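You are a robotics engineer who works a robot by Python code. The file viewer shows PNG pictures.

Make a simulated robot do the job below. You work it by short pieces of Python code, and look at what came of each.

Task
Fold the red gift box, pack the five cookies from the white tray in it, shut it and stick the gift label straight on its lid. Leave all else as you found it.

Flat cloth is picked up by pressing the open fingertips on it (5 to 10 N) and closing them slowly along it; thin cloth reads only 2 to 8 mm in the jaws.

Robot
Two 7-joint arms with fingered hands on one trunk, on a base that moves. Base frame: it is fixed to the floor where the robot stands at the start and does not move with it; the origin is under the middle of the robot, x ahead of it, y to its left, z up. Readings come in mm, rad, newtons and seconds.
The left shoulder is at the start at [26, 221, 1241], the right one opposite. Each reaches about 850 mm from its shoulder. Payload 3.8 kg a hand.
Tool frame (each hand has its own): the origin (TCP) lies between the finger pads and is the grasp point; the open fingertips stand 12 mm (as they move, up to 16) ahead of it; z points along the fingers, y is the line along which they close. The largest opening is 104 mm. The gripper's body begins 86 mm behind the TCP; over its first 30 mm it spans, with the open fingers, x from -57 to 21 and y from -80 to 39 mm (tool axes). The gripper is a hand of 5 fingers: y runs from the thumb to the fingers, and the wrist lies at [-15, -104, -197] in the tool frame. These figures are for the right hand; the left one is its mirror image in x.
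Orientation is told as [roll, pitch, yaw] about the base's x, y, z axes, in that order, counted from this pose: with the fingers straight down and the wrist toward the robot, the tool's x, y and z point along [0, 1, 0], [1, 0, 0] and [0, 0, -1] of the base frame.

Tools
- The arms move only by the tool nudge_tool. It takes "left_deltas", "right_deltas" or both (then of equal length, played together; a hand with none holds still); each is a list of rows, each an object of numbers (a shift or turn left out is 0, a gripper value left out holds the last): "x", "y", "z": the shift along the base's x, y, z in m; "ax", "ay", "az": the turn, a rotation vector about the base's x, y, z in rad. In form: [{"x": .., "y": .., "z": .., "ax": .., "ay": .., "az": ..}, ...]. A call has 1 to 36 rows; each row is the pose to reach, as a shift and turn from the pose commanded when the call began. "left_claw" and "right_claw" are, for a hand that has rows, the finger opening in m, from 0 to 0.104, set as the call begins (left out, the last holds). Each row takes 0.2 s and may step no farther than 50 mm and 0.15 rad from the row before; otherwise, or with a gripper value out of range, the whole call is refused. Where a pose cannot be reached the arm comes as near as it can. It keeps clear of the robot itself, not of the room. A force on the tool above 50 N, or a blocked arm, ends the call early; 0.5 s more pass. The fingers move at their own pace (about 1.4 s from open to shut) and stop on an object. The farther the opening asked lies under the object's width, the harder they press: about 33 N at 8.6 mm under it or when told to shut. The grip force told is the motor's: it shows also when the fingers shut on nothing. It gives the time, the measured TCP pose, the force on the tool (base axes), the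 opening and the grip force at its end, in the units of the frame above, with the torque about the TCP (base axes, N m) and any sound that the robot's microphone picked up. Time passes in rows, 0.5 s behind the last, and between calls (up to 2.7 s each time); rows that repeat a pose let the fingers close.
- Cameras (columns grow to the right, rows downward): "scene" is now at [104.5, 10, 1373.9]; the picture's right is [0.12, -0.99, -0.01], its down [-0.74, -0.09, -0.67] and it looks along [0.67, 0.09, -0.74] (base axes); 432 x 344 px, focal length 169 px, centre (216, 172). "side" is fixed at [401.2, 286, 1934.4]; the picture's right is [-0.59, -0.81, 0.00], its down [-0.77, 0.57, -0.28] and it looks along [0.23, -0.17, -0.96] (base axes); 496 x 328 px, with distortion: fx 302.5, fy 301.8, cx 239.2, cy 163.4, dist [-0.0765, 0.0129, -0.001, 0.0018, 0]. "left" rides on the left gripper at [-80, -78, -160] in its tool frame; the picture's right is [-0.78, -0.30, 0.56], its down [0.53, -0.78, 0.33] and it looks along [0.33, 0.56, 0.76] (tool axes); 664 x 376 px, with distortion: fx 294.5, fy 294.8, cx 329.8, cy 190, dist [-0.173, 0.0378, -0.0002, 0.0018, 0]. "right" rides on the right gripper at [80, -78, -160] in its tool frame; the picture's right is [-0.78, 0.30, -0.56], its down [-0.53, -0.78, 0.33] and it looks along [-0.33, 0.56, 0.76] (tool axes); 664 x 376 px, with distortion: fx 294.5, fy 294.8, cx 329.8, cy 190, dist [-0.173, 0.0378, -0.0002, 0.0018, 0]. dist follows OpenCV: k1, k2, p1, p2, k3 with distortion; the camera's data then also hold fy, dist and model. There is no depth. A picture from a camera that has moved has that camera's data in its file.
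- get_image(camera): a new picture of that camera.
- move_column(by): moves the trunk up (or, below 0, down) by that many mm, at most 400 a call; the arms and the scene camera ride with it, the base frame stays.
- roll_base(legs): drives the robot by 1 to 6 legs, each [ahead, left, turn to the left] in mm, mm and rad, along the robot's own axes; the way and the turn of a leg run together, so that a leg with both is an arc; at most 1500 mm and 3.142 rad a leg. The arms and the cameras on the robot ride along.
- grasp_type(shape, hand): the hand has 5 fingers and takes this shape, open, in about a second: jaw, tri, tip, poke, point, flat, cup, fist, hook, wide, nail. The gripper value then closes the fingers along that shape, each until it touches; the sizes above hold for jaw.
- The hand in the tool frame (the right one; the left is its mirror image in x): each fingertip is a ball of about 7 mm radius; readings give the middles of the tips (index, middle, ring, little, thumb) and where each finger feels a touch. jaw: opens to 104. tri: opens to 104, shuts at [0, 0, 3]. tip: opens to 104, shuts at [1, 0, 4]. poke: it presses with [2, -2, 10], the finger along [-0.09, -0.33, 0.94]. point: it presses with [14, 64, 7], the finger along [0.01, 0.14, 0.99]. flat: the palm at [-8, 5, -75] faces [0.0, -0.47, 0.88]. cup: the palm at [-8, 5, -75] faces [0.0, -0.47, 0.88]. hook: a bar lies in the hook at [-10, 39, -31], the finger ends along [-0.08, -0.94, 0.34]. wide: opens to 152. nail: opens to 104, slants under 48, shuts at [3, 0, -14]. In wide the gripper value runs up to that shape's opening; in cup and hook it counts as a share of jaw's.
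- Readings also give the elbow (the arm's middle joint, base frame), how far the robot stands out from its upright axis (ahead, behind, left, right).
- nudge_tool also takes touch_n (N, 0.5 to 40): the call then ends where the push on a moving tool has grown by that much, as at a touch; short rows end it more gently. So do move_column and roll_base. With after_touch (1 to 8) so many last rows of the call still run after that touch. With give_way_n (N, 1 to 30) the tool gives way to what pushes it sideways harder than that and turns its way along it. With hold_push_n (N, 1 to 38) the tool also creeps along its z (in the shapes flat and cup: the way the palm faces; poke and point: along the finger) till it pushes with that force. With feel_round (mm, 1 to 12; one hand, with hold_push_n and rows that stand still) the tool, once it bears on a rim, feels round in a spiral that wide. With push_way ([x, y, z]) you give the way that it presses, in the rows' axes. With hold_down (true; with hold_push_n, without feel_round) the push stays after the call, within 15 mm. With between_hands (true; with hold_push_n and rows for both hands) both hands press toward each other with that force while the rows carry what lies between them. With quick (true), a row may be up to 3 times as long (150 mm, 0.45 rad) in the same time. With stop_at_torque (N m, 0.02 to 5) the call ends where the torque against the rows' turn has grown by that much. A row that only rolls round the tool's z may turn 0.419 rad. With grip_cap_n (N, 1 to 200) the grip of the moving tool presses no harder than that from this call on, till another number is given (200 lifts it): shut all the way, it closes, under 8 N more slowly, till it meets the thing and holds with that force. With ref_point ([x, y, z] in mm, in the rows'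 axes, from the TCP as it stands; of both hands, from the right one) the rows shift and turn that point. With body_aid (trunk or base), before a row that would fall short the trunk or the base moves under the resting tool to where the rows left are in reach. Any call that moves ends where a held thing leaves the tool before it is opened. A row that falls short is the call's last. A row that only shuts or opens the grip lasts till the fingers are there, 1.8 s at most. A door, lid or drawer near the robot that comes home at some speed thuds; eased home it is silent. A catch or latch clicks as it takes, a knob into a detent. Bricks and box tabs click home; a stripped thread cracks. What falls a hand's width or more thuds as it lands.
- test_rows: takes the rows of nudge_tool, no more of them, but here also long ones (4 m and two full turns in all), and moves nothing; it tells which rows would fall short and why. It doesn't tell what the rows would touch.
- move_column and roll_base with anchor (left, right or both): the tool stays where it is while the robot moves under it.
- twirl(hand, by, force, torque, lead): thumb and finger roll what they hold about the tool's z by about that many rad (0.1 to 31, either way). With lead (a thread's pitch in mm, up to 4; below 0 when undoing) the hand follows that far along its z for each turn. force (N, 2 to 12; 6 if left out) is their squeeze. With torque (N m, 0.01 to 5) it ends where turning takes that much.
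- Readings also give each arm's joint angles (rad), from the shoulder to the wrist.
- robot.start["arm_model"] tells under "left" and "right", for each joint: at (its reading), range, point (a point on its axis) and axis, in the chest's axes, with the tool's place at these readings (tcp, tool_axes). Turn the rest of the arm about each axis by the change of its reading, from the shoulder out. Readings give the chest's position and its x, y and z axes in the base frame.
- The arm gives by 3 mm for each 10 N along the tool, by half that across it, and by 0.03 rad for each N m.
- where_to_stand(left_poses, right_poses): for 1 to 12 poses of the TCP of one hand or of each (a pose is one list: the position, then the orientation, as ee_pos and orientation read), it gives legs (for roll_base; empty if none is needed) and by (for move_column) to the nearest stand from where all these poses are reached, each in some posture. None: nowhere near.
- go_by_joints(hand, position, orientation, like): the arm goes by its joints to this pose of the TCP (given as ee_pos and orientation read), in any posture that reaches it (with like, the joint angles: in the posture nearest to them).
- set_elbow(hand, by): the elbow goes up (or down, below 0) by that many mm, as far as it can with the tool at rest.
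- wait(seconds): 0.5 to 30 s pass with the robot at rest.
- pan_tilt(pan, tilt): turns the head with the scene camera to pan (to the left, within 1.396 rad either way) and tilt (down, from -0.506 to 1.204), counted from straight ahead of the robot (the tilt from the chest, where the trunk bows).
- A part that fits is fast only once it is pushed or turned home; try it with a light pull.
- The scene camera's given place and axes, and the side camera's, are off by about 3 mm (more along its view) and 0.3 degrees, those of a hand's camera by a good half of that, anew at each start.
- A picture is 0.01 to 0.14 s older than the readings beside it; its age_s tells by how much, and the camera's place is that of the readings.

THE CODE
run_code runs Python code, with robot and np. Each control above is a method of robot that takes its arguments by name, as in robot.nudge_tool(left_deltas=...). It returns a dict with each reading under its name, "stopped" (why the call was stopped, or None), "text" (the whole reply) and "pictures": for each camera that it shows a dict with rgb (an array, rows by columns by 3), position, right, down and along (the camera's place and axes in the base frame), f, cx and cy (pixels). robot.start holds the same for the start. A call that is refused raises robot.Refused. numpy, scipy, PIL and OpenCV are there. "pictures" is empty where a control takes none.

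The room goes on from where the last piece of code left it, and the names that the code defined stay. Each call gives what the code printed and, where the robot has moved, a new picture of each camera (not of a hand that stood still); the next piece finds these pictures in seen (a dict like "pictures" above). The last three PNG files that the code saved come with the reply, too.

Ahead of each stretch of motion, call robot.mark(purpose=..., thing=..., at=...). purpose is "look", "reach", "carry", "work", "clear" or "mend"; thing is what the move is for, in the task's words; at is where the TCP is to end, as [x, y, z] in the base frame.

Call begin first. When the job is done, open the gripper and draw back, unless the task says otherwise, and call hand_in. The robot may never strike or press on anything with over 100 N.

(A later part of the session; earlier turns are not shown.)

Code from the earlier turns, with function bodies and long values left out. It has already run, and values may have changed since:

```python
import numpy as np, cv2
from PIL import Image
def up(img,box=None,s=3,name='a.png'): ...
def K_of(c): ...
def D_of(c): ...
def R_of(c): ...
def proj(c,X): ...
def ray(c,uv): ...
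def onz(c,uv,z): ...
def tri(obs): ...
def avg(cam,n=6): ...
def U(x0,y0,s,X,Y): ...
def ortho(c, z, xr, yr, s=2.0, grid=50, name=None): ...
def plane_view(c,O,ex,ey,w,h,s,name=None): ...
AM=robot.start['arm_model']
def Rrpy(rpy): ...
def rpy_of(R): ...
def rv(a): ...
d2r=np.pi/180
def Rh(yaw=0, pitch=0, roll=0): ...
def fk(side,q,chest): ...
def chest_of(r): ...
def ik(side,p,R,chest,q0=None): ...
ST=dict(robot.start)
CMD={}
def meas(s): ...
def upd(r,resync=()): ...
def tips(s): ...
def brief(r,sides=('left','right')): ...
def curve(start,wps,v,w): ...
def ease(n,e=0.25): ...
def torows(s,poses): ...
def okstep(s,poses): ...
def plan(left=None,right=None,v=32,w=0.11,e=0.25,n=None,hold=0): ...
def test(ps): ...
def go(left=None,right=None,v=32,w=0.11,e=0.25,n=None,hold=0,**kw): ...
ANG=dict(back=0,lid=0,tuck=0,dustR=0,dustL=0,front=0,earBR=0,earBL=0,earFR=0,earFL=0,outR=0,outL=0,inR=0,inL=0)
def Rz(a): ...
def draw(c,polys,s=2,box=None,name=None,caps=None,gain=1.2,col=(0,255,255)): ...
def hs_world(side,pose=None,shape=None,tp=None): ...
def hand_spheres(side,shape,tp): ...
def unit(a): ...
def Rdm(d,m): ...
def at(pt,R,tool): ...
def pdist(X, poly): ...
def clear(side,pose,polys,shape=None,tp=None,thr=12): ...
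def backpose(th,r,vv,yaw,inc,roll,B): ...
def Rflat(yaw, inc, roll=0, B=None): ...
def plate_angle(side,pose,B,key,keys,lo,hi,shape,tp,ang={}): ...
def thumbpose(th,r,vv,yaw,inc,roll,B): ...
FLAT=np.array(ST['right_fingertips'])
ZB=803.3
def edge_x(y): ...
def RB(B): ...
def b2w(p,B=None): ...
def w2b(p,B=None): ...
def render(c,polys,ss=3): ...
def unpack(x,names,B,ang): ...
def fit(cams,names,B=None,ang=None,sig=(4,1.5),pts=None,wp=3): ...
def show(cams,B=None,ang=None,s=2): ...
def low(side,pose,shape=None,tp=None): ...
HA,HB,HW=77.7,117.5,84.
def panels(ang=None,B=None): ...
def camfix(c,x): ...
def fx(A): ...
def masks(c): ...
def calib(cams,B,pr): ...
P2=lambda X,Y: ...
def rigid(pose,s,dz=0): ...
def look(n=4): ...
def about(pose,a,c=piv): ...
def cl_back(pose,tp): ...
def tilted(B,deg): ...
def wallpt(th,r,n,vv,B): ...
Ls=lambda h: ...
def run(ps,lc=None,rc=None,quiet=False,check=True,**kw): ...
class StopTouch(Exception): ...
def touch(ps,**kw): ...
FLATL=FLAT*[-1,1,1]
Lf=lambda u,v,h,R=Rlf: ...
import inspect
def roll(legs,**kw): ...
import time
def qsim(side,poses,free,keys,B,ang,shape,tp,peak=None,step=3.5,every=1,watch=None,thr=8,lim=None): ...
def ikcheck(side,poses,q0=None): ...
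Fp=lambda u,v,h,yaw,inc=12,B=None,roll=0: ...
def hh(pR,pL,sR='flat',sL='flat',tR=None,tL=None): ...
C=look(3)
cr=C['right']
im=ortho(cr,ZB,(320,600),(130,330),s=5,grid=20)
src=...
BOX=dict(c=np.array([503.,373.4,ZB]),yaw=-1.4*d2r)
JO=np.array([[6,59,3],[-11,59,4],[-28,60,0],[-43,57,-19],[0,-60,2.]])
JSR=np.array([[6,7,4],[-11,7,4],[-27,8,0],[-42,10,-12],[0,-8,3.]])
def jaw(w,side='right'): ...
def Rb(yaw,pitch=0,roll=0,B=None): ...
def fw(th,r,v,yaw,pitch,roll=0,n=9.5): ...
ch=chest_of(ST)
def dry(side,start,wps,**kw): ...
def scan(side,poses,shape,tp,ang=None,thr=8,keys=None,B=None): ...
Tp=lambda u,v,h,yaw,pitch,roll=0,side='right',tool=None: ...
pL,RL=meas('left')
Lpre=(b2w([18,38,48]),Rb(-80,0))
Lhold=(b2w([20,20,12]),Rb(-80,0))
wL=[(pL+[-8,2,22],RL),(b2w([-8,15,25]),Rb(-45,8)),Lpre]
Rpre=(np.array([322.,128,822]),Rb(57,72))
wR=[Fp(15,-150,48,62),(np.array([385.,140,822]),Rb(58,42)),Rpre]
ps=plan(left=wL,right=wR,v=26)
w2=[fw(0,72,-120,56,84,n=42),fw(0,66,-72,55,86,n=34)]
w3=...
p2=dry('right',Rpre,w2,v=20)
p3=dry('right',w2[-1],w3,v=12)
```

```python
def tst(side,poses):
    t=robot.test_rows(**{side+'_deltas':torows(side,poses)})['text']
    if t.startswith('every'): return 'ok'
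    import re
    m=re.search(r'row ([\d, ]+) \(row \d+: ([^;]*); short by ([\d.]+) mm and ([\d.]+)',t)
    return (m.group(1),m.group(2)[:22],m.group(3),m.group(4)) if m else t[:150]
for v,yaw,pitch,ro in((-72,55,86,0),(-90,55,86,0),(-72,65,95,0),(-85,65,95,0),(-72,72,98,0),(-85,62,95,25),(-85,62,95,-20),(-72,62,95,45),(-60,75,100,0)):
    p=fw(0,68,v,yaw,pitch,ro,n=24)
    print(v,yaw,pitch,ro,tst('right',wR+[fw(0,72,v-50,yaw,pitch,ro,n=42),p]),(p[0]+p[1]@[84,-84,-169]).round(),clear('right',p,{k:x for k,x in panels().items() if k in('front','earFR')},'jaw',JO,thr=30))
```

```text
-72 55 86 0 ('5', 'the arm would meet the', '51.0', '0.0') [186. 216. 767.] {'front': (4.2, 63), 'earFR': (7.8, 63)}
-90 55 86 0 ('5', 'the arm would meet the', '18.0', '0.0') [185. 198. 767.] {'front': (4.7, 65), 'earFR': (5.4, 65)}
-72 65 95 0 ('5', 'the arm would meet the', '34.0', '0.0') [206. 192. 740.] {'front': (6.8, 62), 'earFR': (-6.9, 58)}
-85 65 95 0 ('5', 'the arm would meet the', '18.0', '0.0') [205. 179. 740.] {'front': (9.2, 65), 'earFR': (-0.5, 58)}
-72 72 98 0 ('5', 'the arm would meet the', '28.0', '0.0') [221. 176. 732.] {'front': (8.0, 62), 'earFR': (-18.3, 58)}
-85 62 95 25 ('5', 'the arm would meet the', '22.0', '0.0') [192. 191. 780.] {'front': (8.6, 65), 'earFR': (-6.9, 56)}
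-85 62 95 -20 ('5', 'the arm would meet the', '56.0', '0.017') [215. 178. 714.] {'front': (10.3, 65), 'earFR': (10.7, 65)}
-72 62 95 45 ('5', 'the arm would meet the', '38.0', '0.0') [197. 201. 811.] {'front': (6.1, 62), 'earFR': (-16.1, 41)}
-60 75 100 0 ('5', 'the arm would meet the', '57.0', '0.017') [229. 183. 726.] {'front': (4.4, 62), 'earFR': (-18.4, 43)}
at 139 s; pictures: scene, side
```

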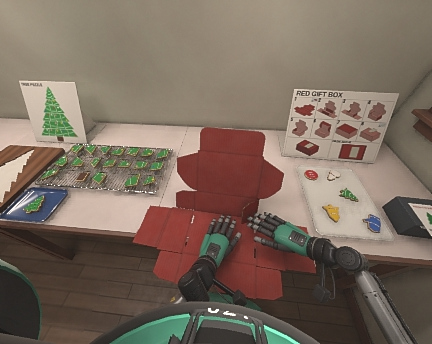

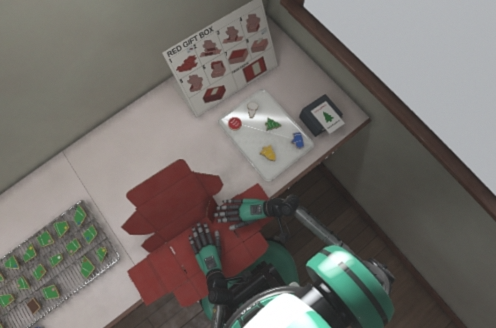

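```python
CMD['left']=(meas('left')[0]-[0,0,3],meas('left')[1]);pL,RL=CMD['left']
Lpre=(b2w([16,8,52]),Rb(-80,0))
wL=[(pL+[-8,2,26],RL),(b2w([-10,4,28]),Rb(-45,8)),Lpre]
Rpre=(np.array([322.,82,822]),Rb(57,72))
wR=[Fp(15,-150,48,62),(np.array([385.,120,822]),Rb(58,42)),Rpre]
ps=plan(left=wL,right=wR,v=26)
scan('left',ps['left'],'flat',FLATL)
robot.mark(purpose='reach',thing='red gift box (front wall)',at=Rpre[0].tolist())
r=run(ps)
r=robot.grasp_type(shape='jaw',hand='left');upd(r)
r=robot.grasp_type(shape='jaw',hand='right');upd(r)
r=roll([[0,58,0]])
C=look(3)
Bt,at_=fit([C['side'],C['scene'],C['left'],C['right']],['x','y','yaw','back','earBR','dustR'],BOX,{'back':66,'earBR':76})
show(C,Bt,at_)
```

```text
left 0 {'base': (2.7, 9)}
t 143.2 stopped: None
  left pos [519.7 383.4 853.4] rpy [-0.004, 0.034, -1.417] F [-0.2, -0.1, -0.7] M [0.0, -0.01, 0.04] w 0.0 g 0.0 cmd-meas [-0.51 -2.39  1.9 ]
  right pos [323.8  81.5 819.6] rpy [-0.018, -1.243, 0.977] F [0.1, 0.0, -1.0] M [0.03, 0.01, 0.0] w 96.0 g 0.2 cmd-meas [-1.8  0.5  2.4]
   | left joints allow a turn about the tool's z of: [2.967, -2.269]
   | right joints allow a turn about the tool's z of: [4.887, -0.873]
t 146.8 stopped: None
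  left pos [518.  441.  853.7] rpy [-0.003, 0.037, -1.418] F [-0.2, -0.4, 0.6] M [0.01, 0.0, 0.01] w 99.7 g 0.0 cmd-meas [3.29 1.56 1.6 ]
  right pos [322.  140.6 820.2] rpy [-0.015, -1.244, 0.973] F [0.0, -0.5, -0.1] M [0.0, 0.01, 0.02] w 99.0 g 0.1 cmd-meas [1.2  3.54 1.8 ]
base [171.7  409.8    0.01]
{'x': 502.0, 'y': 371.8, 'yaw': -1.6, 'back': 60.5, 'earBR': 72.4, 'dustR': 36.4}
at 147 s; pictures: scene, right, left, side, left_o.png, right_o.png, fixed_o.png
```

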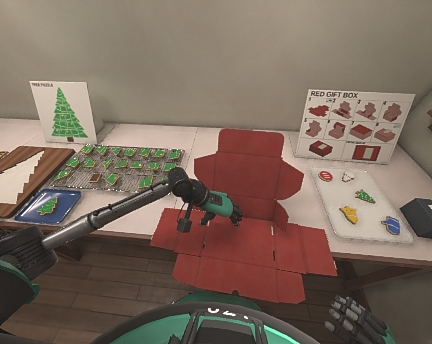

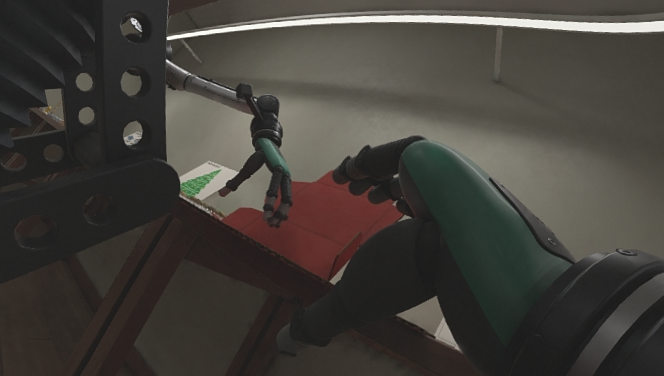

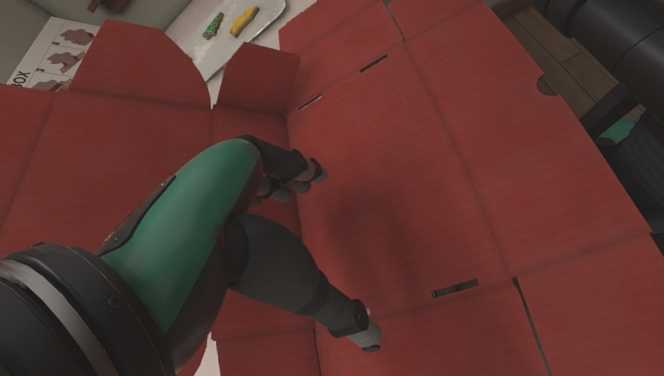

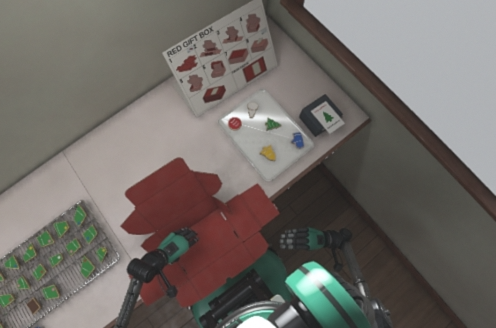

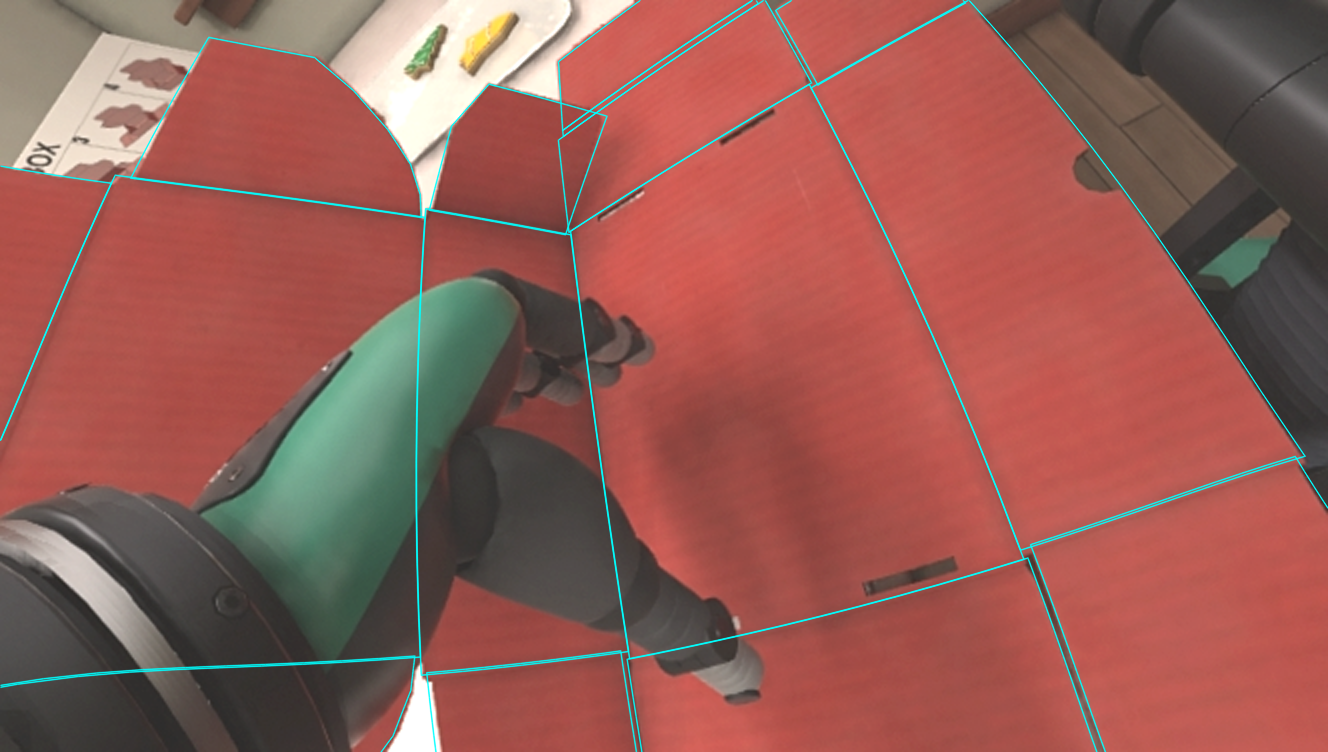

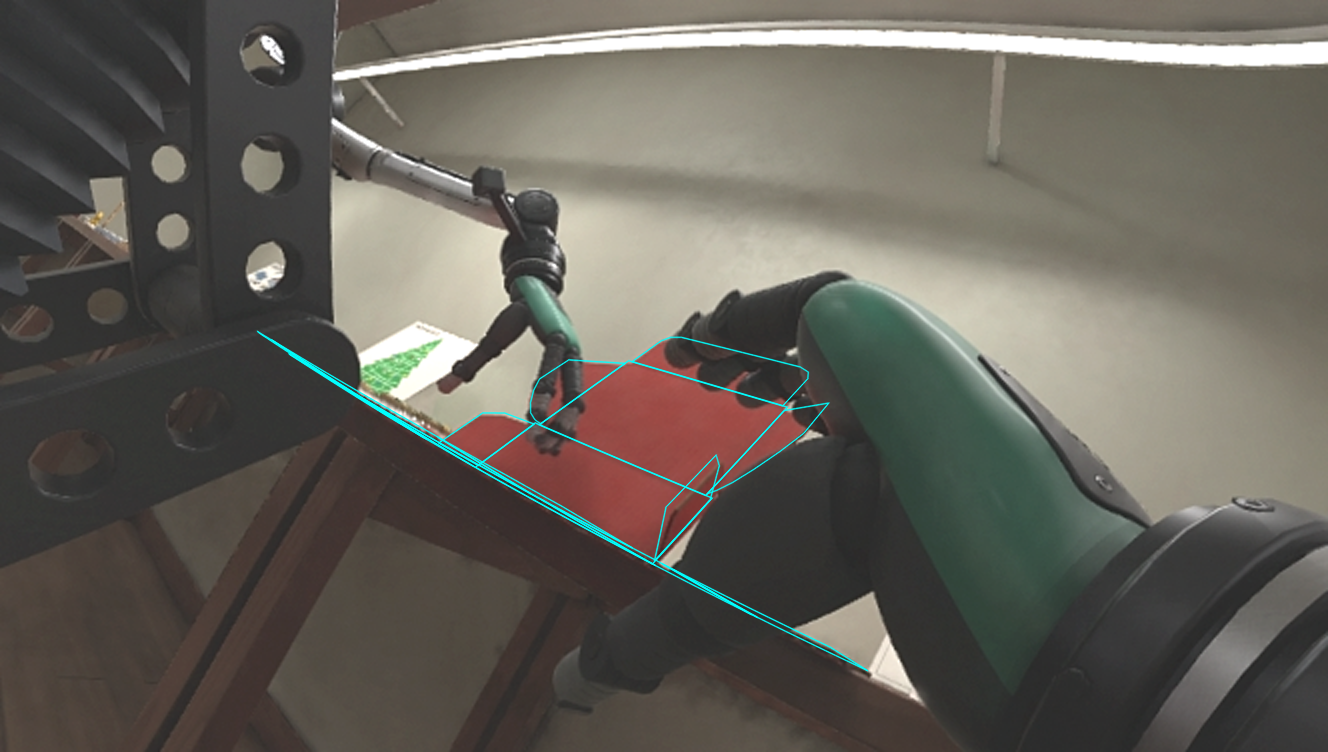

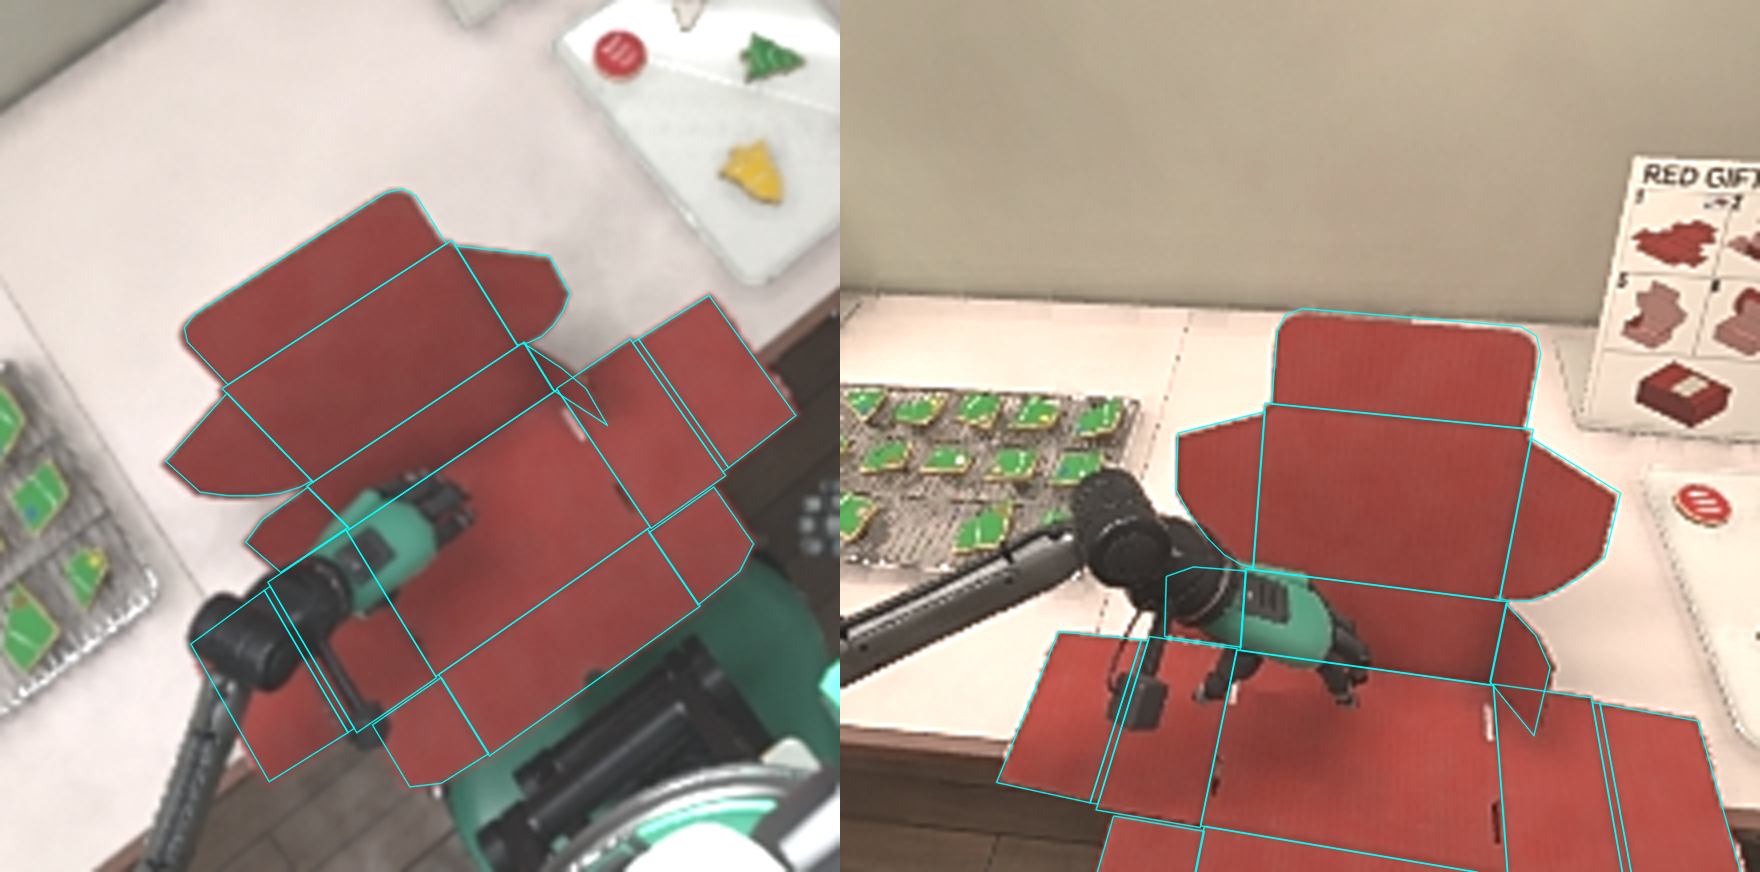

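```python
BOX=dict(c=np.array([502.,372.2,ZB]),yaw=-1.6*d2r);ANG.update(back=60.5,earBR=72,dustR=36)
CMD['left']=meas('left');CMD['right']=meas('right')
Lhold=(b2w([19,16,13]),Rb(-80,0))
w2=[fw(0,72,-125,56,84,n=44),fw(0,66,-72,55,86,n=34)]
ps=plan(left=[(b2w([19,24,32]),Rb(-80,0)),Lhold],right=w2,v=20)
scan('right',ps['right'],'jaw',JO,thr=8);test(ps)
w3=[fw(12,66,-70,55,86,n=14),fw(40,68,-70,55,82),fw(70,70,-70,56,76),fw(100,70,-70,57,72),fw(120,70,-70,58,70),fw(137,70,-70,58,70)]
print(tst('right',w2+w3))
robot.mark(purpose='reach',thing='red gift box (front wall)',at=w2[-1][0].tolist())
r=run(ps,lc=70)
r=run({'left':[CMD['left']]*6},hold_push_n=13,hold_down=True)
print(w2b(tips('left')).round(1),w2b(tips('right')).round(1))
```

```text
right 9 {'earFR': (6.3, 57)}
   right 10 {'earFR': (4.0, 58)}
rows 11
right hand would fall short: row 8, 9, 10, 11 (row 8: the arm would meet the robot's body; short by 16.0 mm and 0.017 rad; the last pose is in reach with the trunk moved by -50.0 mm; with body_aid the robot looks for a place from which the rows are in reach)
left fingertips at the last pose, as now bent (base frame): [[525.0, 331.0, 813.0], [542.0, 333.0, 812.0], [558.0, 334.0, 816.0], [573.0, 339.0, 835.0], [512.0, 448.0, 815.0]]
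right fingertips at the last pose, as now bent (base frame): [[357.0, 316.0, 886.0], [372.0, 307.0, 888.0], [383.0, 294.0, 888.0], [384.0, 272.0, 883.0], [356.0, 304.0, 768.0]]
('1, 2, 3, 4', 'the arm would meet the', '5.0', '0.017')
Traceback (most recent call last):
  File "code91", line 10, in <module>
    r=run(ps,lc=70)
  File "code55", line 9, in run
    if not t.startswith('every'): raise RuntimeError(t[:400])
                                  ^^^^^^^^^^^^^^^^^^^^^^^^^^^
RuntimeError: right hand would fall short: row 8, 9, 10, 11 (row 8: the arm would meet the robot's body; short by 16.0 mm and 0.017 rad; the last pose is in reach with the trunk moved by -50.0 mm; with body_aid the robot looks for a place from which the rows are in reach)
left fingertips at the last pose, as now bent (base frame): [[525.0, 331.0, 813.0], [542.0, 333.0, 812.0], [558.0, 334.0, 816.0], [573.0, 339
at 147 s; pictures: scene, side
```

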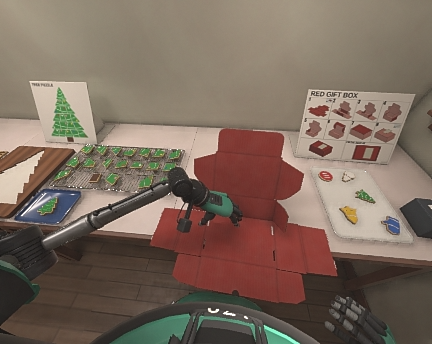

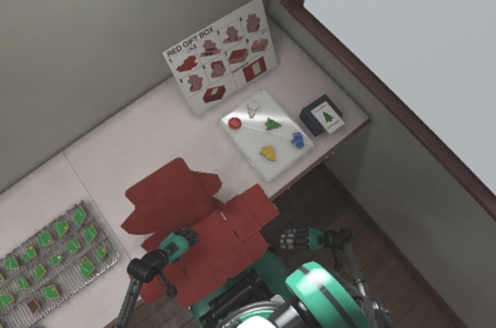

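```python
print(ST['right_elbow'],ST['right_joint angles'],ST['chest position'])
ch=chest_of(ST)
for v,yaw,pitch,ro in((-72,55,86,0),(-88,55,86,0),(-72,55,75,0),(-80,48,80,0),(-72,65,86,0),(-80,65,86,0),(-80,62,80,20),(-80,62,80,-20),(-80,55,70,0),(-72,62,70,0),(-80,55,95,0)):
    a=[fw(0,72,v-50,yaw,pitch,ro,n=44),fw(0,68,v,yaw,pitch,ro,n=36),fw(15,66,v,yaw,pitch,ro,n=14),fw(40,68,v,yaw,pitch,ro)]
    p=a[1];q,e,m=ik('right',*p,ch,ST['right_joint angles'])
    print(v,yaw,pitch,ro,tst('right',dry('right',CMD['right'],a,v=25)),'cam',(p[0]+p[1]@[84,-84,-169]).round(),q.round(2),fk('right',q,ch)[2][3].round())
```

```text
[30.0, 103.0, 1018.5] [-0.688, 0.251, 0.435, 1.395, 2.445, -1.784, -2.26] [155.2, 407.4, 1243.7]
-72 55 86 0 ('6, 7, 8, 9, 10, 11, 12', 'the arm would meet the', '6.0', '0.017') cam [184. 216. 755.] [-0.6   0.02  0.14  1.42  2.41 -1.71 -2.46] [ 42. 176. 992.]
-88 55 86 0 ('6, 7, 8, 9, 10, 11', 'the arm would meet the', '13.0', '0.0') cam [184. 200. 755.] [-0.59  0.03  0.17  1.41  2.42 -1.73 -2.43] [ 44. 171. 992.]
-72 55 75 0 ('7, 8, 9, 10', 'the arm would meet the', '32.0', '0.0') cam [185. 217. 788.] [-0.71  0.02  0.14  1.62  2.3  -1.5  -2.39] [  17.  176. 1010.]
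-80 48 80 0 ('7, 8, 9, 10, 11, 12', 'the arm would meet the', '33.0', '0.0') cam [174. 229. 773.] [-0.7  -0.04  0.18  1.54  2.39 -1.57 -2.48] [  18.  192. 1009.]
-72 65 86 0 ('7, 8, 9, 10', 'the arm would meet the', '29.0', '0.0') cam [202. 188. 755.] [-0.53  0.11  0.08  1.38  2.4  -1.75 -2.37] [ 62. 151. 983.]
-80 65 86 0 ('7, 8, 9', 'the arm would meet the', '25.0', '0.0') cam [202. 180. 755.] [-0.53  0.12  0.1   1.38  2.4  -1.76 -2.36] [ 62. 148. 983.]
-80 62 80 20 ok cam [202. 184. 802.] [-0.6   0.04  0.17  1.48  2.38 -1.55 -2.02] [ 43. 169. 992.]
-80 62 80 -20 ('7, 8, 9, 10, 11, 12', 'the arm would meet the', '28.0', '0.0') cam [198. 186. 744.] [-0.62  0.13  0.1   1.53  2.25 -1.7  -2.68] [ 39. 146. 998.]
-80 55 70 0 ('7, 8, 9', 'the arm would meet the', '25.0', '0.0') cam [186. 211. 803.] [-0.74  0.02  0.16  1.7   2.25 -1.42 -2.34] [   8.  174. 1017.]
-72 62 70 0 ('7, 8, 9', 'the arm would meet the', '10.0', '0.0') cam [198. 199. 803.] [-0.7   0.09  0.12  1.68  2.22 -1.44 -2.28] [  21.  157. 1009.]
-80 55 95 0 ('6, 7, 8, 9, 10, 11', 'the arm would meet the', '23.0', '0.0') cam [186. 211. 728.] [-0.5   0.03  0.13  1.23  2.5  -1.89 -2.49] [ 69. 172. 978.]
at 147 s; pictures: scene, side
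```

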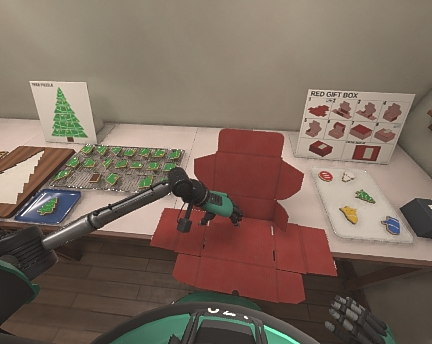

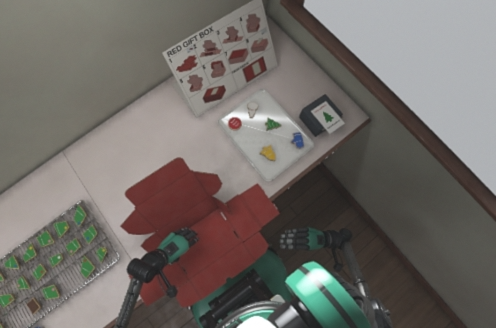

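```python
for v,yaw,pitch,ro in((-72,55,86,20),(-72,55,86,30),(-75,52,88,15),(-72,50,86,25),(-72,55,95,25),(-72,48,92,30)):
    a=[fw(0,72,v-50,yaw,pitch,ro,n=46),fw(0,68,v,yaw,pitch,ro,n=36),fw(12,66,v,yaw,pitch,ro,n=14),fw(40,68,v,yaw,82,ro),fw(70,70,v,yaw+2,76,ro*.8),fw(100,70,v,yaw+4,72,ro*.6),fw(137,70,v,yaw+6,70,ro*.4)]
    pp=dry('right',CMD['right'],a,v=25)
    pk={k:x for k,x in panels().items() if k in('front','earFR')}
    print(v,yaw,pitch,ro,tst('right',pp),[clear('right',fw(0,68,v,yaw,pitch,ro,n=n),pk,'jaw',JO,thr=30) for n in(36,24)])
```

```text
-72 55 86 20 ('7, 8, 9, 10', 'the arm would meet the', '28.0', '0.0') [{'front': (7.9, 62), 'earFR': (-13.1, 57)}, {'front': (2.0, 62), 'earFR': (-3.5, 57)}]
-72 55 86 30 ('8, 9, 10, 11', 'the arm would meet the', '29.0', '0.0') [{'front': (7.5, 62), 'earFR': (-17.8, 56)}, {'front': (0.9, 62), 'earFR': (-14.2, 57)}]
-75 52 88 15 ('7, 8, 9, 10, 11', 'the arm would meet the', '34.0', '0.0') [{'front': (12.4, 62), 'earFR': (-3.6, 56)}, {'front': (4.9, 63), 'earFR': (3.2, 57)}]
-72 50 86 25 ('7, 8, 9, 10, 11, 12', 'the arm would meet the', '11.0', '0.017') [{'front': (9.6, 62), 'earFR': (-12.5, 56)}, {'front': (3.4, 63), 'earFR': (-3.6, 57)}]
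-72 55 95 25 ('8, 9, 10, 11, 12, 13', 'the arm would meet the', '24.0', '0.017') [{'front': (16.6, 62), 'earFR': (-15.2, 55)}, {'front': (8.5, 62), 'earFR': (-12.3, 56)}]
-72 48 92 30 ('8, 9, 10, 11, 12, 13, 14', 'the arm would meet the', '10.0', '0.035') [{'front': (16.2, 62), 'earFR': (-16.5, 55)}, {'front': (8.0, 65), 'earFR': (-6.9, 56)}]
at 147 s; pictures: scene, side
```

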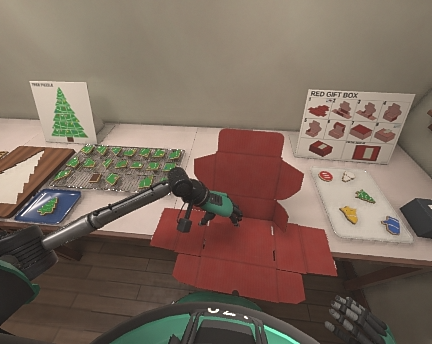

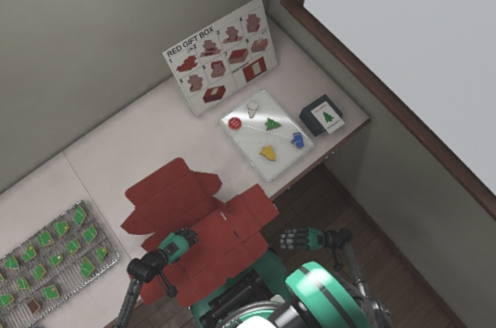

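```python
def first_fail(side,poses):
    t=tst(side,poses)
    return None if t=='ok' else int(t[0].split(',')[0])
vs=np.arange(-150,-39,6)
for r_,yaw,pitch,ro,n in((68,55,86,0,34),(50,55,86,0,34),(68,55,86,0,70),(68,65,86,0,34),(68,75,86,0,34),(68,65,100,0,28),(68,60,70,0,40),(68,60,55,0,40),(68,62,80,10,36),(68,45,80,0,36),(68,55,86,0,0),(68,55,86,0,-40)):
    k=first_fail('right',[fw(0,r_,v,yaw,pitch,ro,n=n) for v in vs])
    v=vs[k-2] if k and k>1 else (None if k else vs[-1])
    if v is None: print(r_,yaw,pitch,ro,n,None);continue
    p=fw(0,r_,v,yaw,pitch,ro,n=n);X,rr=hs_world('right',p,'jaw',JO)
    print(r_,yaw,pitch,ro,n,'deepest v',v,'cam',X[74].round(),'thumb',X[69].round(),X[63].round(),'idx',X[3].round(),X[0].round())
```

```text
68 55 86 0 34 deepest v -120 cam [183. 168. 757.] thumb [353. 256. 769.] [326. 225. 781.] idx [325. 233. 888.] [304. 208. 856.]
50 55 86 0 34 deepest v -54 cam [203. 234. 757.] thumb [373. 322. 769.] [346. 290. 781.] idx [345. 298. 888.] [323. 274. 856.]
68 55 86 0 70 deepest v -120 cam [183. 168. 721.] thumb [353. 256. 733.] [326. 225. 745.] idx [325. 233. 852.] [304. 208. 820.]
68 65 86 0 34 deepest v -54 cam [203. 206. 757.] thumb [355. 322. 769.] [334. 286. 781.] idx [331. 294. 888.] [315. 266. 856.]
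68 75 86 0 34 deepest v -42 cam [225. 193. 757.] thumb [355. 334. 769.] [341. 295. 781.] idx [337. 302. 888.] [325. 272. 856.]
68 65 100 0 28 None
68 60 70 0 40 deepest v -42 cam [195. 234. 799.] thumb [355. 334. 763.] [334. 304. 786.] idx [347. 337. 887.] [324. 305. 866.]
68 60 55 0 40 deepest v -42 cam [203. 247. 842.] thumb [355. 334. 763.] [337. 310. 794.] idx [364. 365. 883.] [339. 328. 873.]
68 62 80 10 36 deepest v -42 cam [199. 225. 788.] thumb [355. 334. 767.] [335. 299. 783.] idx [355. 308. 889.] [331. 281. 861.]
68 45 80 0 36 deepest v -126 cam [170. 193. 773.] thumb [353. 250. 767.] [322. 225. 783.] idx [330. 240. 889.] [303. 218. 861.]
68 55 86 0 0 deepest v -42 cam [185. 246. 791.] thumb [355. 334. 803.] [328. 302. 815.] idx [327. 311. 922.] [306. 286. 890.]
68 55 86 0 -40 deepest v -42 cam [185. 246. 831.] thumb [355. 334. 843.] [328. 302. 855.] idx [327. 311. 962.] [306. 286. 930.]
at 147 s; pictures: scene, side
```

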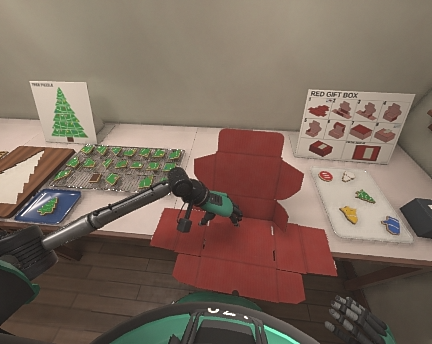

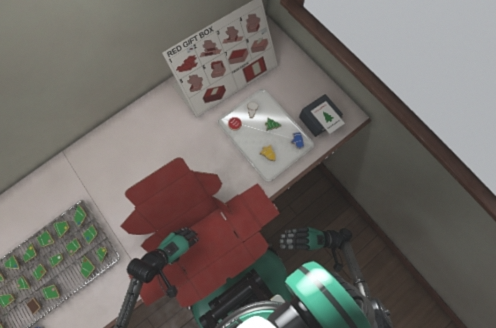

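```python
for v,yaw,pitch,ro in((-60,60,72,0),(-56,62,78,0),(-60,60,78,0),(-56,64,72,0),(-56,58,68,0)):
    a=[fw(0,74,v-70,yaw,pitch,ro,n=50),fw(0,68,v,yaw,pitch,ro,n=40)]
    b=[fw(14,68,v,yaw,pitch,ro,n=18),fw(40,68,v,yaw,pitch,ro),fw(70,70,v,yaw,pitch),fw(100,70,v,yaw,70),fw(137,70,v,yaw,68)]
    pa=dry('right',CMD['right'],a,v=20);pb=dry('right',a[-1],b,v=12)
    pk={k:x for k,x in panels().items() if k in('front','earFR')}
    mins=lambda k:min(clear('right',p,pk,'jaw',JO,thr=99).get(k,(99,0))[0] for p in pa)
    print(v,yaw,pitch,ro,len(pa),len(pb),tst('right',(pa+pb)[:36]),mins('front'),mins('earFR'),[clear('right',fw(0,68,v,yaw,pitch,ro,n=n),pk,'jaw',JO,thr=30) for n in(30,22)])
```

```text
-60 60 72 0 12 20 ('8, 9, 10, 11, 12, 13, 14, 15, 16, 17, 18, 19, 20, 21', 'the arm would meet the', '10.0', '0.0') -0.2 2.7 [{'front': (-1.7, 63), 'earFR': (4.4, 62)}, {'front': (-6.8, 63), 'earFR': (7.5, 62)}]
-56 62 78 0 12 20 ('8, 9, 10, 11, 12, 13, 14, 15, 16, 17, 18, 19, 20, 21, 22, 23', 'the arm would meet the', '14.0', '0.0') 2.9 -6.7 [{'front': (-1.4, 62), 'earFR': (1.7, 59)}, {'front': (-4.9, 63), 'earFR': (5.1, 62)}]
-60 60 78 0 12 20 ('8, 9, 10, 11, 12, 13, 14, 15, 16, 17, 18, 19, 20, 21, 22', 'the arm would meet the', '11.0', '0.0') 4.1 -3.1 [{'front': (0.1, 62), 'earFR': (4.0, 62)}, {'front': (-4.1, 63), 'earFR': (5.0, 62)}]
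-56 64 72 0 12 20 ('8, 9, 10, 11, 12, 13, 14, 15, 16, 17, 18, 19, 20, 21', 'the arm would meet the', '12.0', '0.0') -2.9 -0.4 [{'front': (-3.9, 62), 'earFR': (3.5, 62)}, {'front': (-8.9, 63), 'earFR': (6.7, 62)}]
-56 58 68 0 12 20 ('8, 9, 10, 11, 12, 13, 14, 15, 16, 17, 18, 19, 20, 21, 22', 'the arm would meet the', '15.0', '0.0') -1.2 3.3 [{'front': (-3.6, 63), 'earFR': (10.2, 62)}, {'front': (-7.8, 65), 'earFR': (13.6, 62)}]
at 147 s; pictures: scene, side
```

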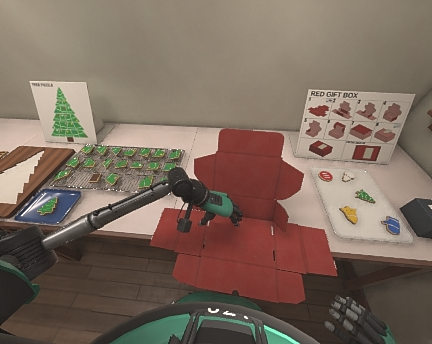

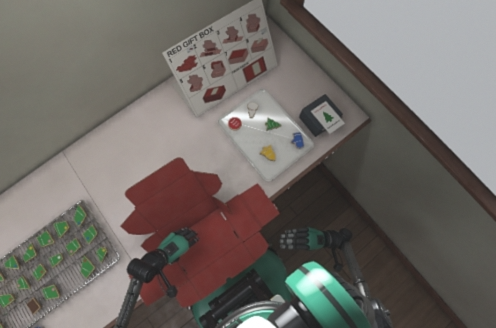

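```python
pk={k:x for k,x in panels().items() if k in('front','earFR')}
import itertools
t0=time.time();good=[]
for r_,yaw,pitch,ro in itertools.product((68,58,50),(50,58,66,74),(60,72,84),(-10,0,10)):
    v=-66
    a=[fw(0,r_+4,v-66,yaw,pitch,ro,n=56),fw(0,r_,v,yaw,pitch,ro,n=46)]
    b=[fw(14,r_+4,v,yaw,pitch,ro,n=20),fw(40,68,v,yaw,pitch,ro),fw(70,70,v,yaw,pitch)]
    pa=dry('right',CMD['right'],a,v=25);pb=dry('right',a[-1],b,v=20)
    t=tst('right',(pa+pb)[:36])
    if t=='ok':
        mins=lambda k:min(clear('right',p,pk,'jaw',JO,thr=99).get(k,(99,0))[0] for p in pa)
        print(r_,yaw,pitch,ro,mins('front'),mins('earFR'),clear('right',a[-1],pk,'jaw',JO,thr=30))
    if time.time()-t0>80: print('stop at',r_,yaw);break
print(time.time()-t0)
```

```text
68 58 60 10 -10.4 -7.3 {'front': (-10.4, 62), 'earFR': (-3.8, 62)}
68 66 60 10 -12.5 -9.9 {'front': (-12.5, 62), 'earFR': (-7.8, 62)}
68 74 60 0 -12.5 -9.6 {'front': (-12.5, 62), 'earFR': (-7.1, 62)}
68 74 60 10 -12.5 -11.7 {'front': (-12.5, 62), 'earFR': (-11.2, 70)}
68 74 72 10 -2.6 -16.2 {'front': (-2.6, 62), 'earFR': (-16.2, 70)}
58 50 60 0 -9.4 -4.5 {'front': (-9.4, 62), 'earFR': (3.8, 62)}
58 50 60 10 -12.5 -9.7 {'front': (-12.5, 62), 'earFR': (-2.4, 62)}
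58 58 60 -10 -7.2 -2.5 {'front': (-7.2, 62), 'earFR': (4.7, 62)}
58 58 60 0 -12.5 -9.1 {'front': (-12.5, 62), 'earFR': (-1.3, 62)}
58 58 60 10 -12.5 -10.0 {'front': (-12.5, 62), 'earFR': (-5.5, 62)}
58 58 72 10 -6.7 -12.6 {'front': (-6.7, 61), 'earFR': (-12.3, 59)}
58 66 60 -10 -10.6 -7.1 {'front': (-10.6, 62), 'earFR': (-0.8, 62)}
58 66 60 0 -12.5 -9.9 {'front': (-12.5, 62), 'earFR': (-4.8, 62)}
58 66 60 10 -12.5 -12.8 {'front': (-12.5, 62), 'earFR': (-9.7, 70)}
58 66 72 0 -6.6 -9.7 {'front': (-6.6, 61), 'earFR': (-9.7, 61)}
58 66 72 10 -4.6 -16.4 {'front': (-4.6, 61), 'earFR': (-16.4, 61)}
58 74 60 -10 -11.2 -8.6 {'front': (-11.2, 62), 'earFR': (-4.8, 62)}
58 74 60 0 -12.5 -11.5 {'front': (-12.5, 62), 'earFR': (-7.6, 70)}
58 74 60 10 -12.5 -13.6 {'front': (-12.5, 62), 'earFR': (-11.7, 70)}
58 74 72 -10 -5.5 -13.9 {'front': (-5.5, 61), 'earFR': (-13.9, 70)}
58 74 72 0 -4.2 -19.9 {'front': (-4.2, 61), 'earFR': (-19.9, 70)}
58 74 72 10 -2.6 -23.6 {'front': (-2.6, 62), 'earFR': (-23.6, 70)}
58 74 84 0 8.0 -19.6 {'front': (8.0, 61), 'earFR': (-17.0, 58)}
58 74 84 10 9.1 -20.2 {'front': (9.1, 61), 'earFR': (-20.2, 43)}
50 50 60 -10 -10.3 -3.4 {'front': (-10.3, 62), 'earFR': (7.1, 61)}
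50 50 60 0 -12.5 -7.2 {'front': (-12.5, 62), 'earFR': (0.2, 61)}
50 50 60 10 -12.5 -11.5 {'front': (-12.5, 62), 'earFR': (-3.8, 61)}
50 50 72 10 -10.5 -10.6 {'front': (-10.5, 61), 'earFR': (-10.6, 59)}
50 58 60 -10 -11.2 -6.2 {'front': (-11.2, 62), 'earFR': (0.5, 61)}
50 58 60 0 -12.5 -10.0 {'front': (-12.5, 62), 'earFR': (-3.4, 61)}
50 58 60 10 -12.5 -13.6 {'front': (-12.5, 62), 'earFR': (-7.2, 70)}
50 58 72 0 -10.7 -10.2 {'front': (-10.7, 61), 'earFR': (-10.2, 61)}
50 58 72 10 -8.5 -16.4 {'front': (-8.5, 61), 'earFR': (-16.4, 61)}
50 66 60 -10 -11.2 -9.5 {'front': (-11.2, 62), 'earFR': (-4.4, 61)}
50 66 60 0 -12.5 -12.9 {'front': (-12.5, 62), 'earFR': (-6.1, 70)}
50 66 60 10 -12.5 -13.6 {'front': (-12.5, 62), 'earFR': (-11.6, 70)}
50 66 72 -10 -9.7 -10.5 {'front': (-9.7, 61), 'earFR': (-10.5, 61)}
50 66 72 0 -7.9 -16.7 {'front': (-7.9, 61), 'earFR': (-16.7, 61)}
50 66 72 10 -4.6 -17.8 {'front': (-4.6, 61), 'earFR': (-17.8, 70)}
50 66 84 0 4.6 -19.7 {'front': (4.6, 61), 'earFR': (-17.0, 58)}
50 66 84 10 6.2 -20.2 {'front': (6.2, 61), 'earFR': (-20.2, 43)}
50 74 60 -10 -11.2 -12.1 {'front': (-11.2, 62), 'earFR': (-5.8, 61)}
50 74 60 0 -12.5 -13.6 {'front': (-12.5, 62), 'earFR': (-8.0, 70)}
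50 74 60 10 -12.5 -13.7 {'front': (-12.5, 62), 'earFR': (-11.7, 70)}
50 74 72 -10 -6.3 -21.0 {'front': (-6.3, 61), 'earFR': (-21.0, 70)}
50 74 72 0 -4.2 -26.4 {'front': (-4.2, 61), 'earFR': (-26.4, 70)}
50 74 72 10 -2.6 -24.9 {'front': (-2.6, 62), 'earFR': (-24.9, 70)}
50 74 84 -10 7.5 -21.3 {'front': (7.5, 61), 'earFR': (-21.3, 59)}
50 74 84 0 8.0 -19.7 {'front': (8.0, 61), 'earFR': (-17.0, 58)}
50 74 84 10 9.1 -20.2 {'front': (9.1, 61), 'earFR': (-20.2, 43)}
51.22298073768616
at 147 s; pictures: scene, side
```

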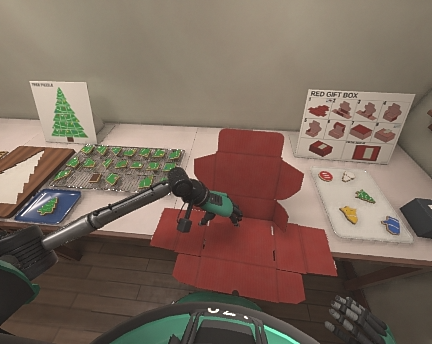

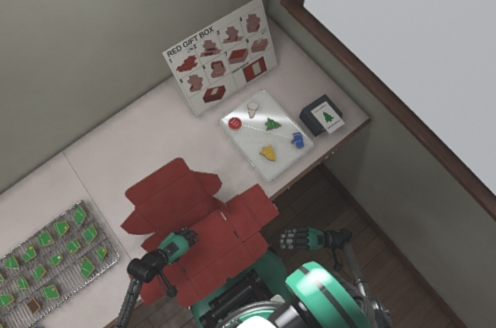

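```python
v=-64
for r_,yaw,pitch,ro in((50,51,62,-8),(46,52,66,-6),(44,52,70,-5)):
    a=[fw(0,r_+6,v-66,yaw+2,pitch,ro,n=76),fw(0,r_,v,yaw,pitch,ro,n=68)]
    b=[fw(0,r_,v,yaw,pitch+2,ro,n=30),fw(20,r_+8,v,yaw,pitch+6,ro,n=13),fw(45,66,v,yaw+2,72,ro/2),fw(72,70,v,yaw+4,72),fw(100,70,v,56,70),fw(120,70,v,57,68),fw(137,70,v,58,68)]
    pa=dry('right',CMD['right'],a,v=22);pb=dry('right',a[-1],b,v=14)
    mins=lambda k:min(clear('right',p,pk,'jaw',JO,thr=99).get(k,(99,0))[0] for p in pa)
    t=tst('right',(pa+pb)[:36]);print(r_,yaw,pitch,ro,len(pa),len(pb),t,mins('front'),mins('earFR'))
    if t=='ok': A_,B_,PB=a,b,pb
o,rest=qsim('right',[A_[-1]]+PB,['front','earFR'],['front','earFR'],BOX,{},'jaw',JO,every=2)
print([hh(a,Lhold,'jaw','jaw',JO,jaw(70,'left'))[0] for a in PB])
```

```text
50 51 62 -8 12 20 ('9, 10, 11, 12, 13, 14, 15, 16, 17, 18, 19, 20, 21, 22, 23, 24, 25', 'the arm would meet the', '16.0', '0.0') -0.8 -6.3
46 52 66 -6 12 20 ('9, 10, 11, 12, 13, 14, 15, 16, 17, 18, 19, 20, 21, 22', 'the arm would meet the', '11.0', '0.0') -2.8 -14.8
44 52 70 -5 12 20 ('9, 10, 11, 12, 13, 14, 15, 16, 17, 18, 19, 20, 21, 22, 23', 'the arm would meet the', '8.0', '0.0') -1.8 -18.7
Traceback (most recent call last):
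  File "code97", line 9, in <module>
    o,rest=qsim('right',[A_[-1]]+PB,['front','earFR'],['front','earFR'],BOX,{},'jaw',JO,every=2)
                         ^^
NameError: name 'A_' is not defined
at 147 s; pictures: scene, side
```

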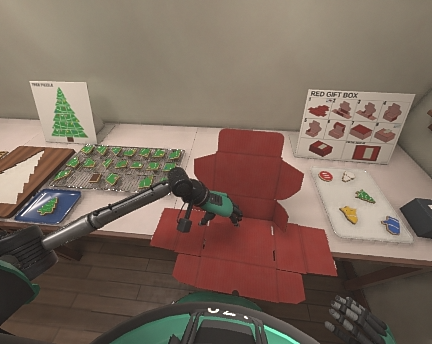

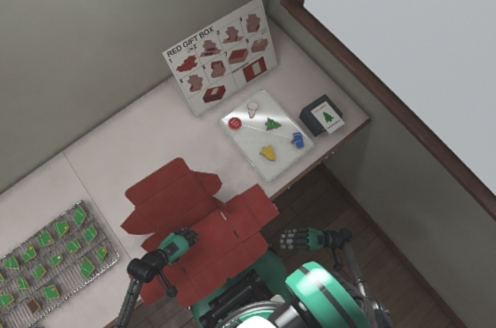

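```python
robot.mark(purpose='reach',thing='red gift box (front wall)',at=fw(0,66,-68,55,86,n=34)[0].tolist())
r=roll([[-45,0,0]],anchor='both')
w2=[fw(0,74,-125,55,84,n=44),fw(0,66,-68,54,86,n=34)]
w3=[fw(12,66,-68,54,86,n=14),fw(40,68,-68,55,82),fw(70,70,-68,56,76),fw(100,70,-68,57,72),fw(120,70,-68,58,70),fw(137,70,-68,58,70)]
ps=plan(left=[(b2w([19,24,32]),Rb(-80,0)),Lhold],right=w2,v=20)
pb=dry('right',w2[-1],w3,v=12)
scan('right',ps['right'],'jaw',JO,thr=8)
t=tst('right',(ps['right']+pb)[:36]);print(t)
if t=='ok':
    r=run(ps,lc=70)
    r=run({'left':[CMD['left']]*6},hold_push_n=13,hold_down=True)
    print(w2b(tips('left')).round(1),w2b(tips('right')).round(1))
```

```text
t 149.0 stopped: None
  left pos [519.  442.7 853.3] rpy [-0.004, 0.036, -1.415] F [0.5, -0.1, 0.5] M [0.0, 0.02, 0.01] w 99.7 g 0.1 cmd-meas [0. 0. 0.]
  right pos [323.  141.5 819.2] rpy [-0.016, -1.243, 0.977] F [-0.1, -0.2, 0.0] M [0.02, -0.02, -0.02] w 99.0 g 0.1 cmd-meas [0. 0. 0.]
base [121.9  411.1    0.01]
   right 9 {'earFR': (6.3, 57)}
   right 10 {'earFR': (3.6, 58)}
ok
t 151.7 stopped: None
  left pos [521.  388.7 816.6] rpy [-0.001, 0.005, -1.424] F [-0.1, 0.1, 0.8] M [0.01, -0.05, 0.04] w 69.4 g 0.0 cmd-meas [ 0.44 -1.04 -0.3 ]
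  right pos [358.9 311.7 829. ] rpy [-0.063, -1.5, 0.979] F [0.2, 0.2, 0.1] M [0.03, 0.07, 0.03] w 99.0 g 0.0 cmd-meas [-1.11 -1.73  0.29]
   | left joints allow a turn about the tool's z of: [2.618, -2.269]
   | right joints allow a turn about the tool's z of: [0.349, -0.873]
t 153.5 stopped: None
  left pos [521.5 387.  814. ] rpy [0.005, -0.004, -1.423] F [-1.4, 1.4, 14.4] M [0.07, 0.02, -0.01] w 68.6 g 0.0 cmd-meas [0. 0. 0.]
   | left_mean force: [-0.85, 0.45, 11.47]
   | left_still pressing with: 13
   | left_touch: [-, [7.5, 39.6, 10.9], -, -, [-3.9, -48.5, 11.0]]
   | right_mean force: [0.06, -0.03, -0.02]
   | left joints allow a turn about the tool's z of: [2.618, -2.269]
[[ 20.7 -26.9   6.9]
 [ 37.5 -23.2   7.8]
 [ 52.8 -22.   10.9]
 [ 67.  -17.7  23.7]
 [ 11.9  57.6   7.3]] [[-142.8  -54.9   82.4]
 [-128.   -64.7   83.7]
 [-116.3  -78.    85. ]
 [-115.8 -100.4   80. ]
 [-143.4  -67.5  -35. ]]
at 153 s; pictures: scene, right, left, side
```

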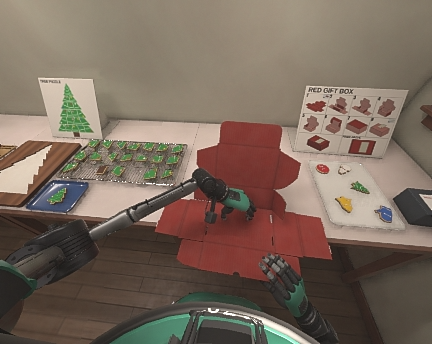

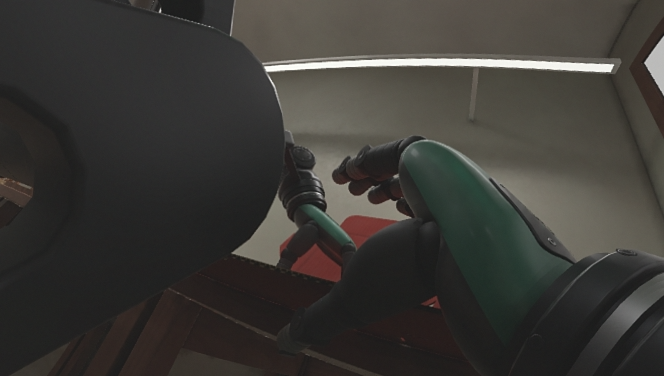

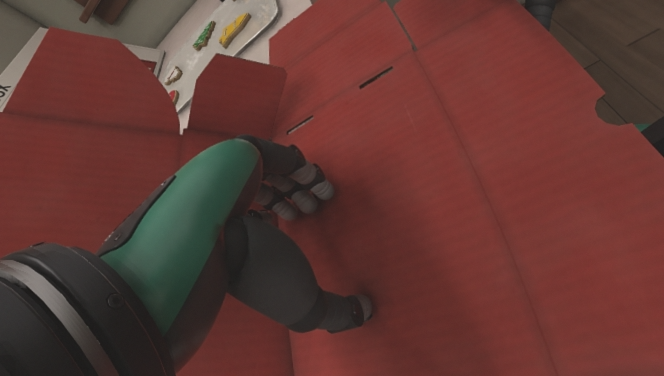

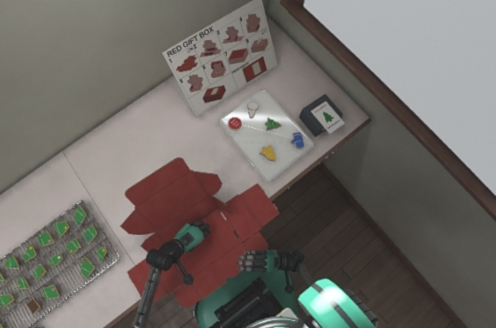

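```python
w3[-1]=fw(136,70,-68,58,70)
robot.mark(purpose='work',thing='red gift box (fold the front wall)',at=w3[-1][0].tolist())
r=run(plan(right=w3,v=11,hold=2))
print(ST['left_ft_force'],w2b(tips('right'))[4].round(1))
C=look(3)
Bt,at_=fit([C['side'],C['scene'],C['left']],['x','y','yaw','back'],BOX,{'front':132})
show(C,Bt,at_)
```

```text
t 158.3 stopped: None
  right pos [475.4 320.6 916.6] rpy [0.018, -1.22, 0.968] F [-1.7, 0.6, 2.3] M [0.01, 0.11, -0.03] w 96.3 g 0.1 cmd-meas [ 1.09  0.1  -0.77]
   | left_mean force: [1.35, -0.86, 12.37]
   | left_still pressing with: 13
   | left_touch: [[-8.7, 42.4, 10.6], [6.9, 41.3, 10.9], -, -, [-1.9, -43.9, 10.7]]
   | right_mean force: [-1.97, 0.65, 2.61]
   | right_touch: [-, -, -, -, [-6.0, -66.3, 7.4]]
   | right joints allow a turn about the tool's z of: [2.094, -2.094]
[1.9, -0.5, 13.0] [-35.1 -67.6  57.3]
{'x': 507.8, 'y': 368.8, 'yaw': 2.2, 'back': 60.3}
at 159 s; pictures: scene, right, left, side, left_o.png, right_o.png, fixed_o.png
```

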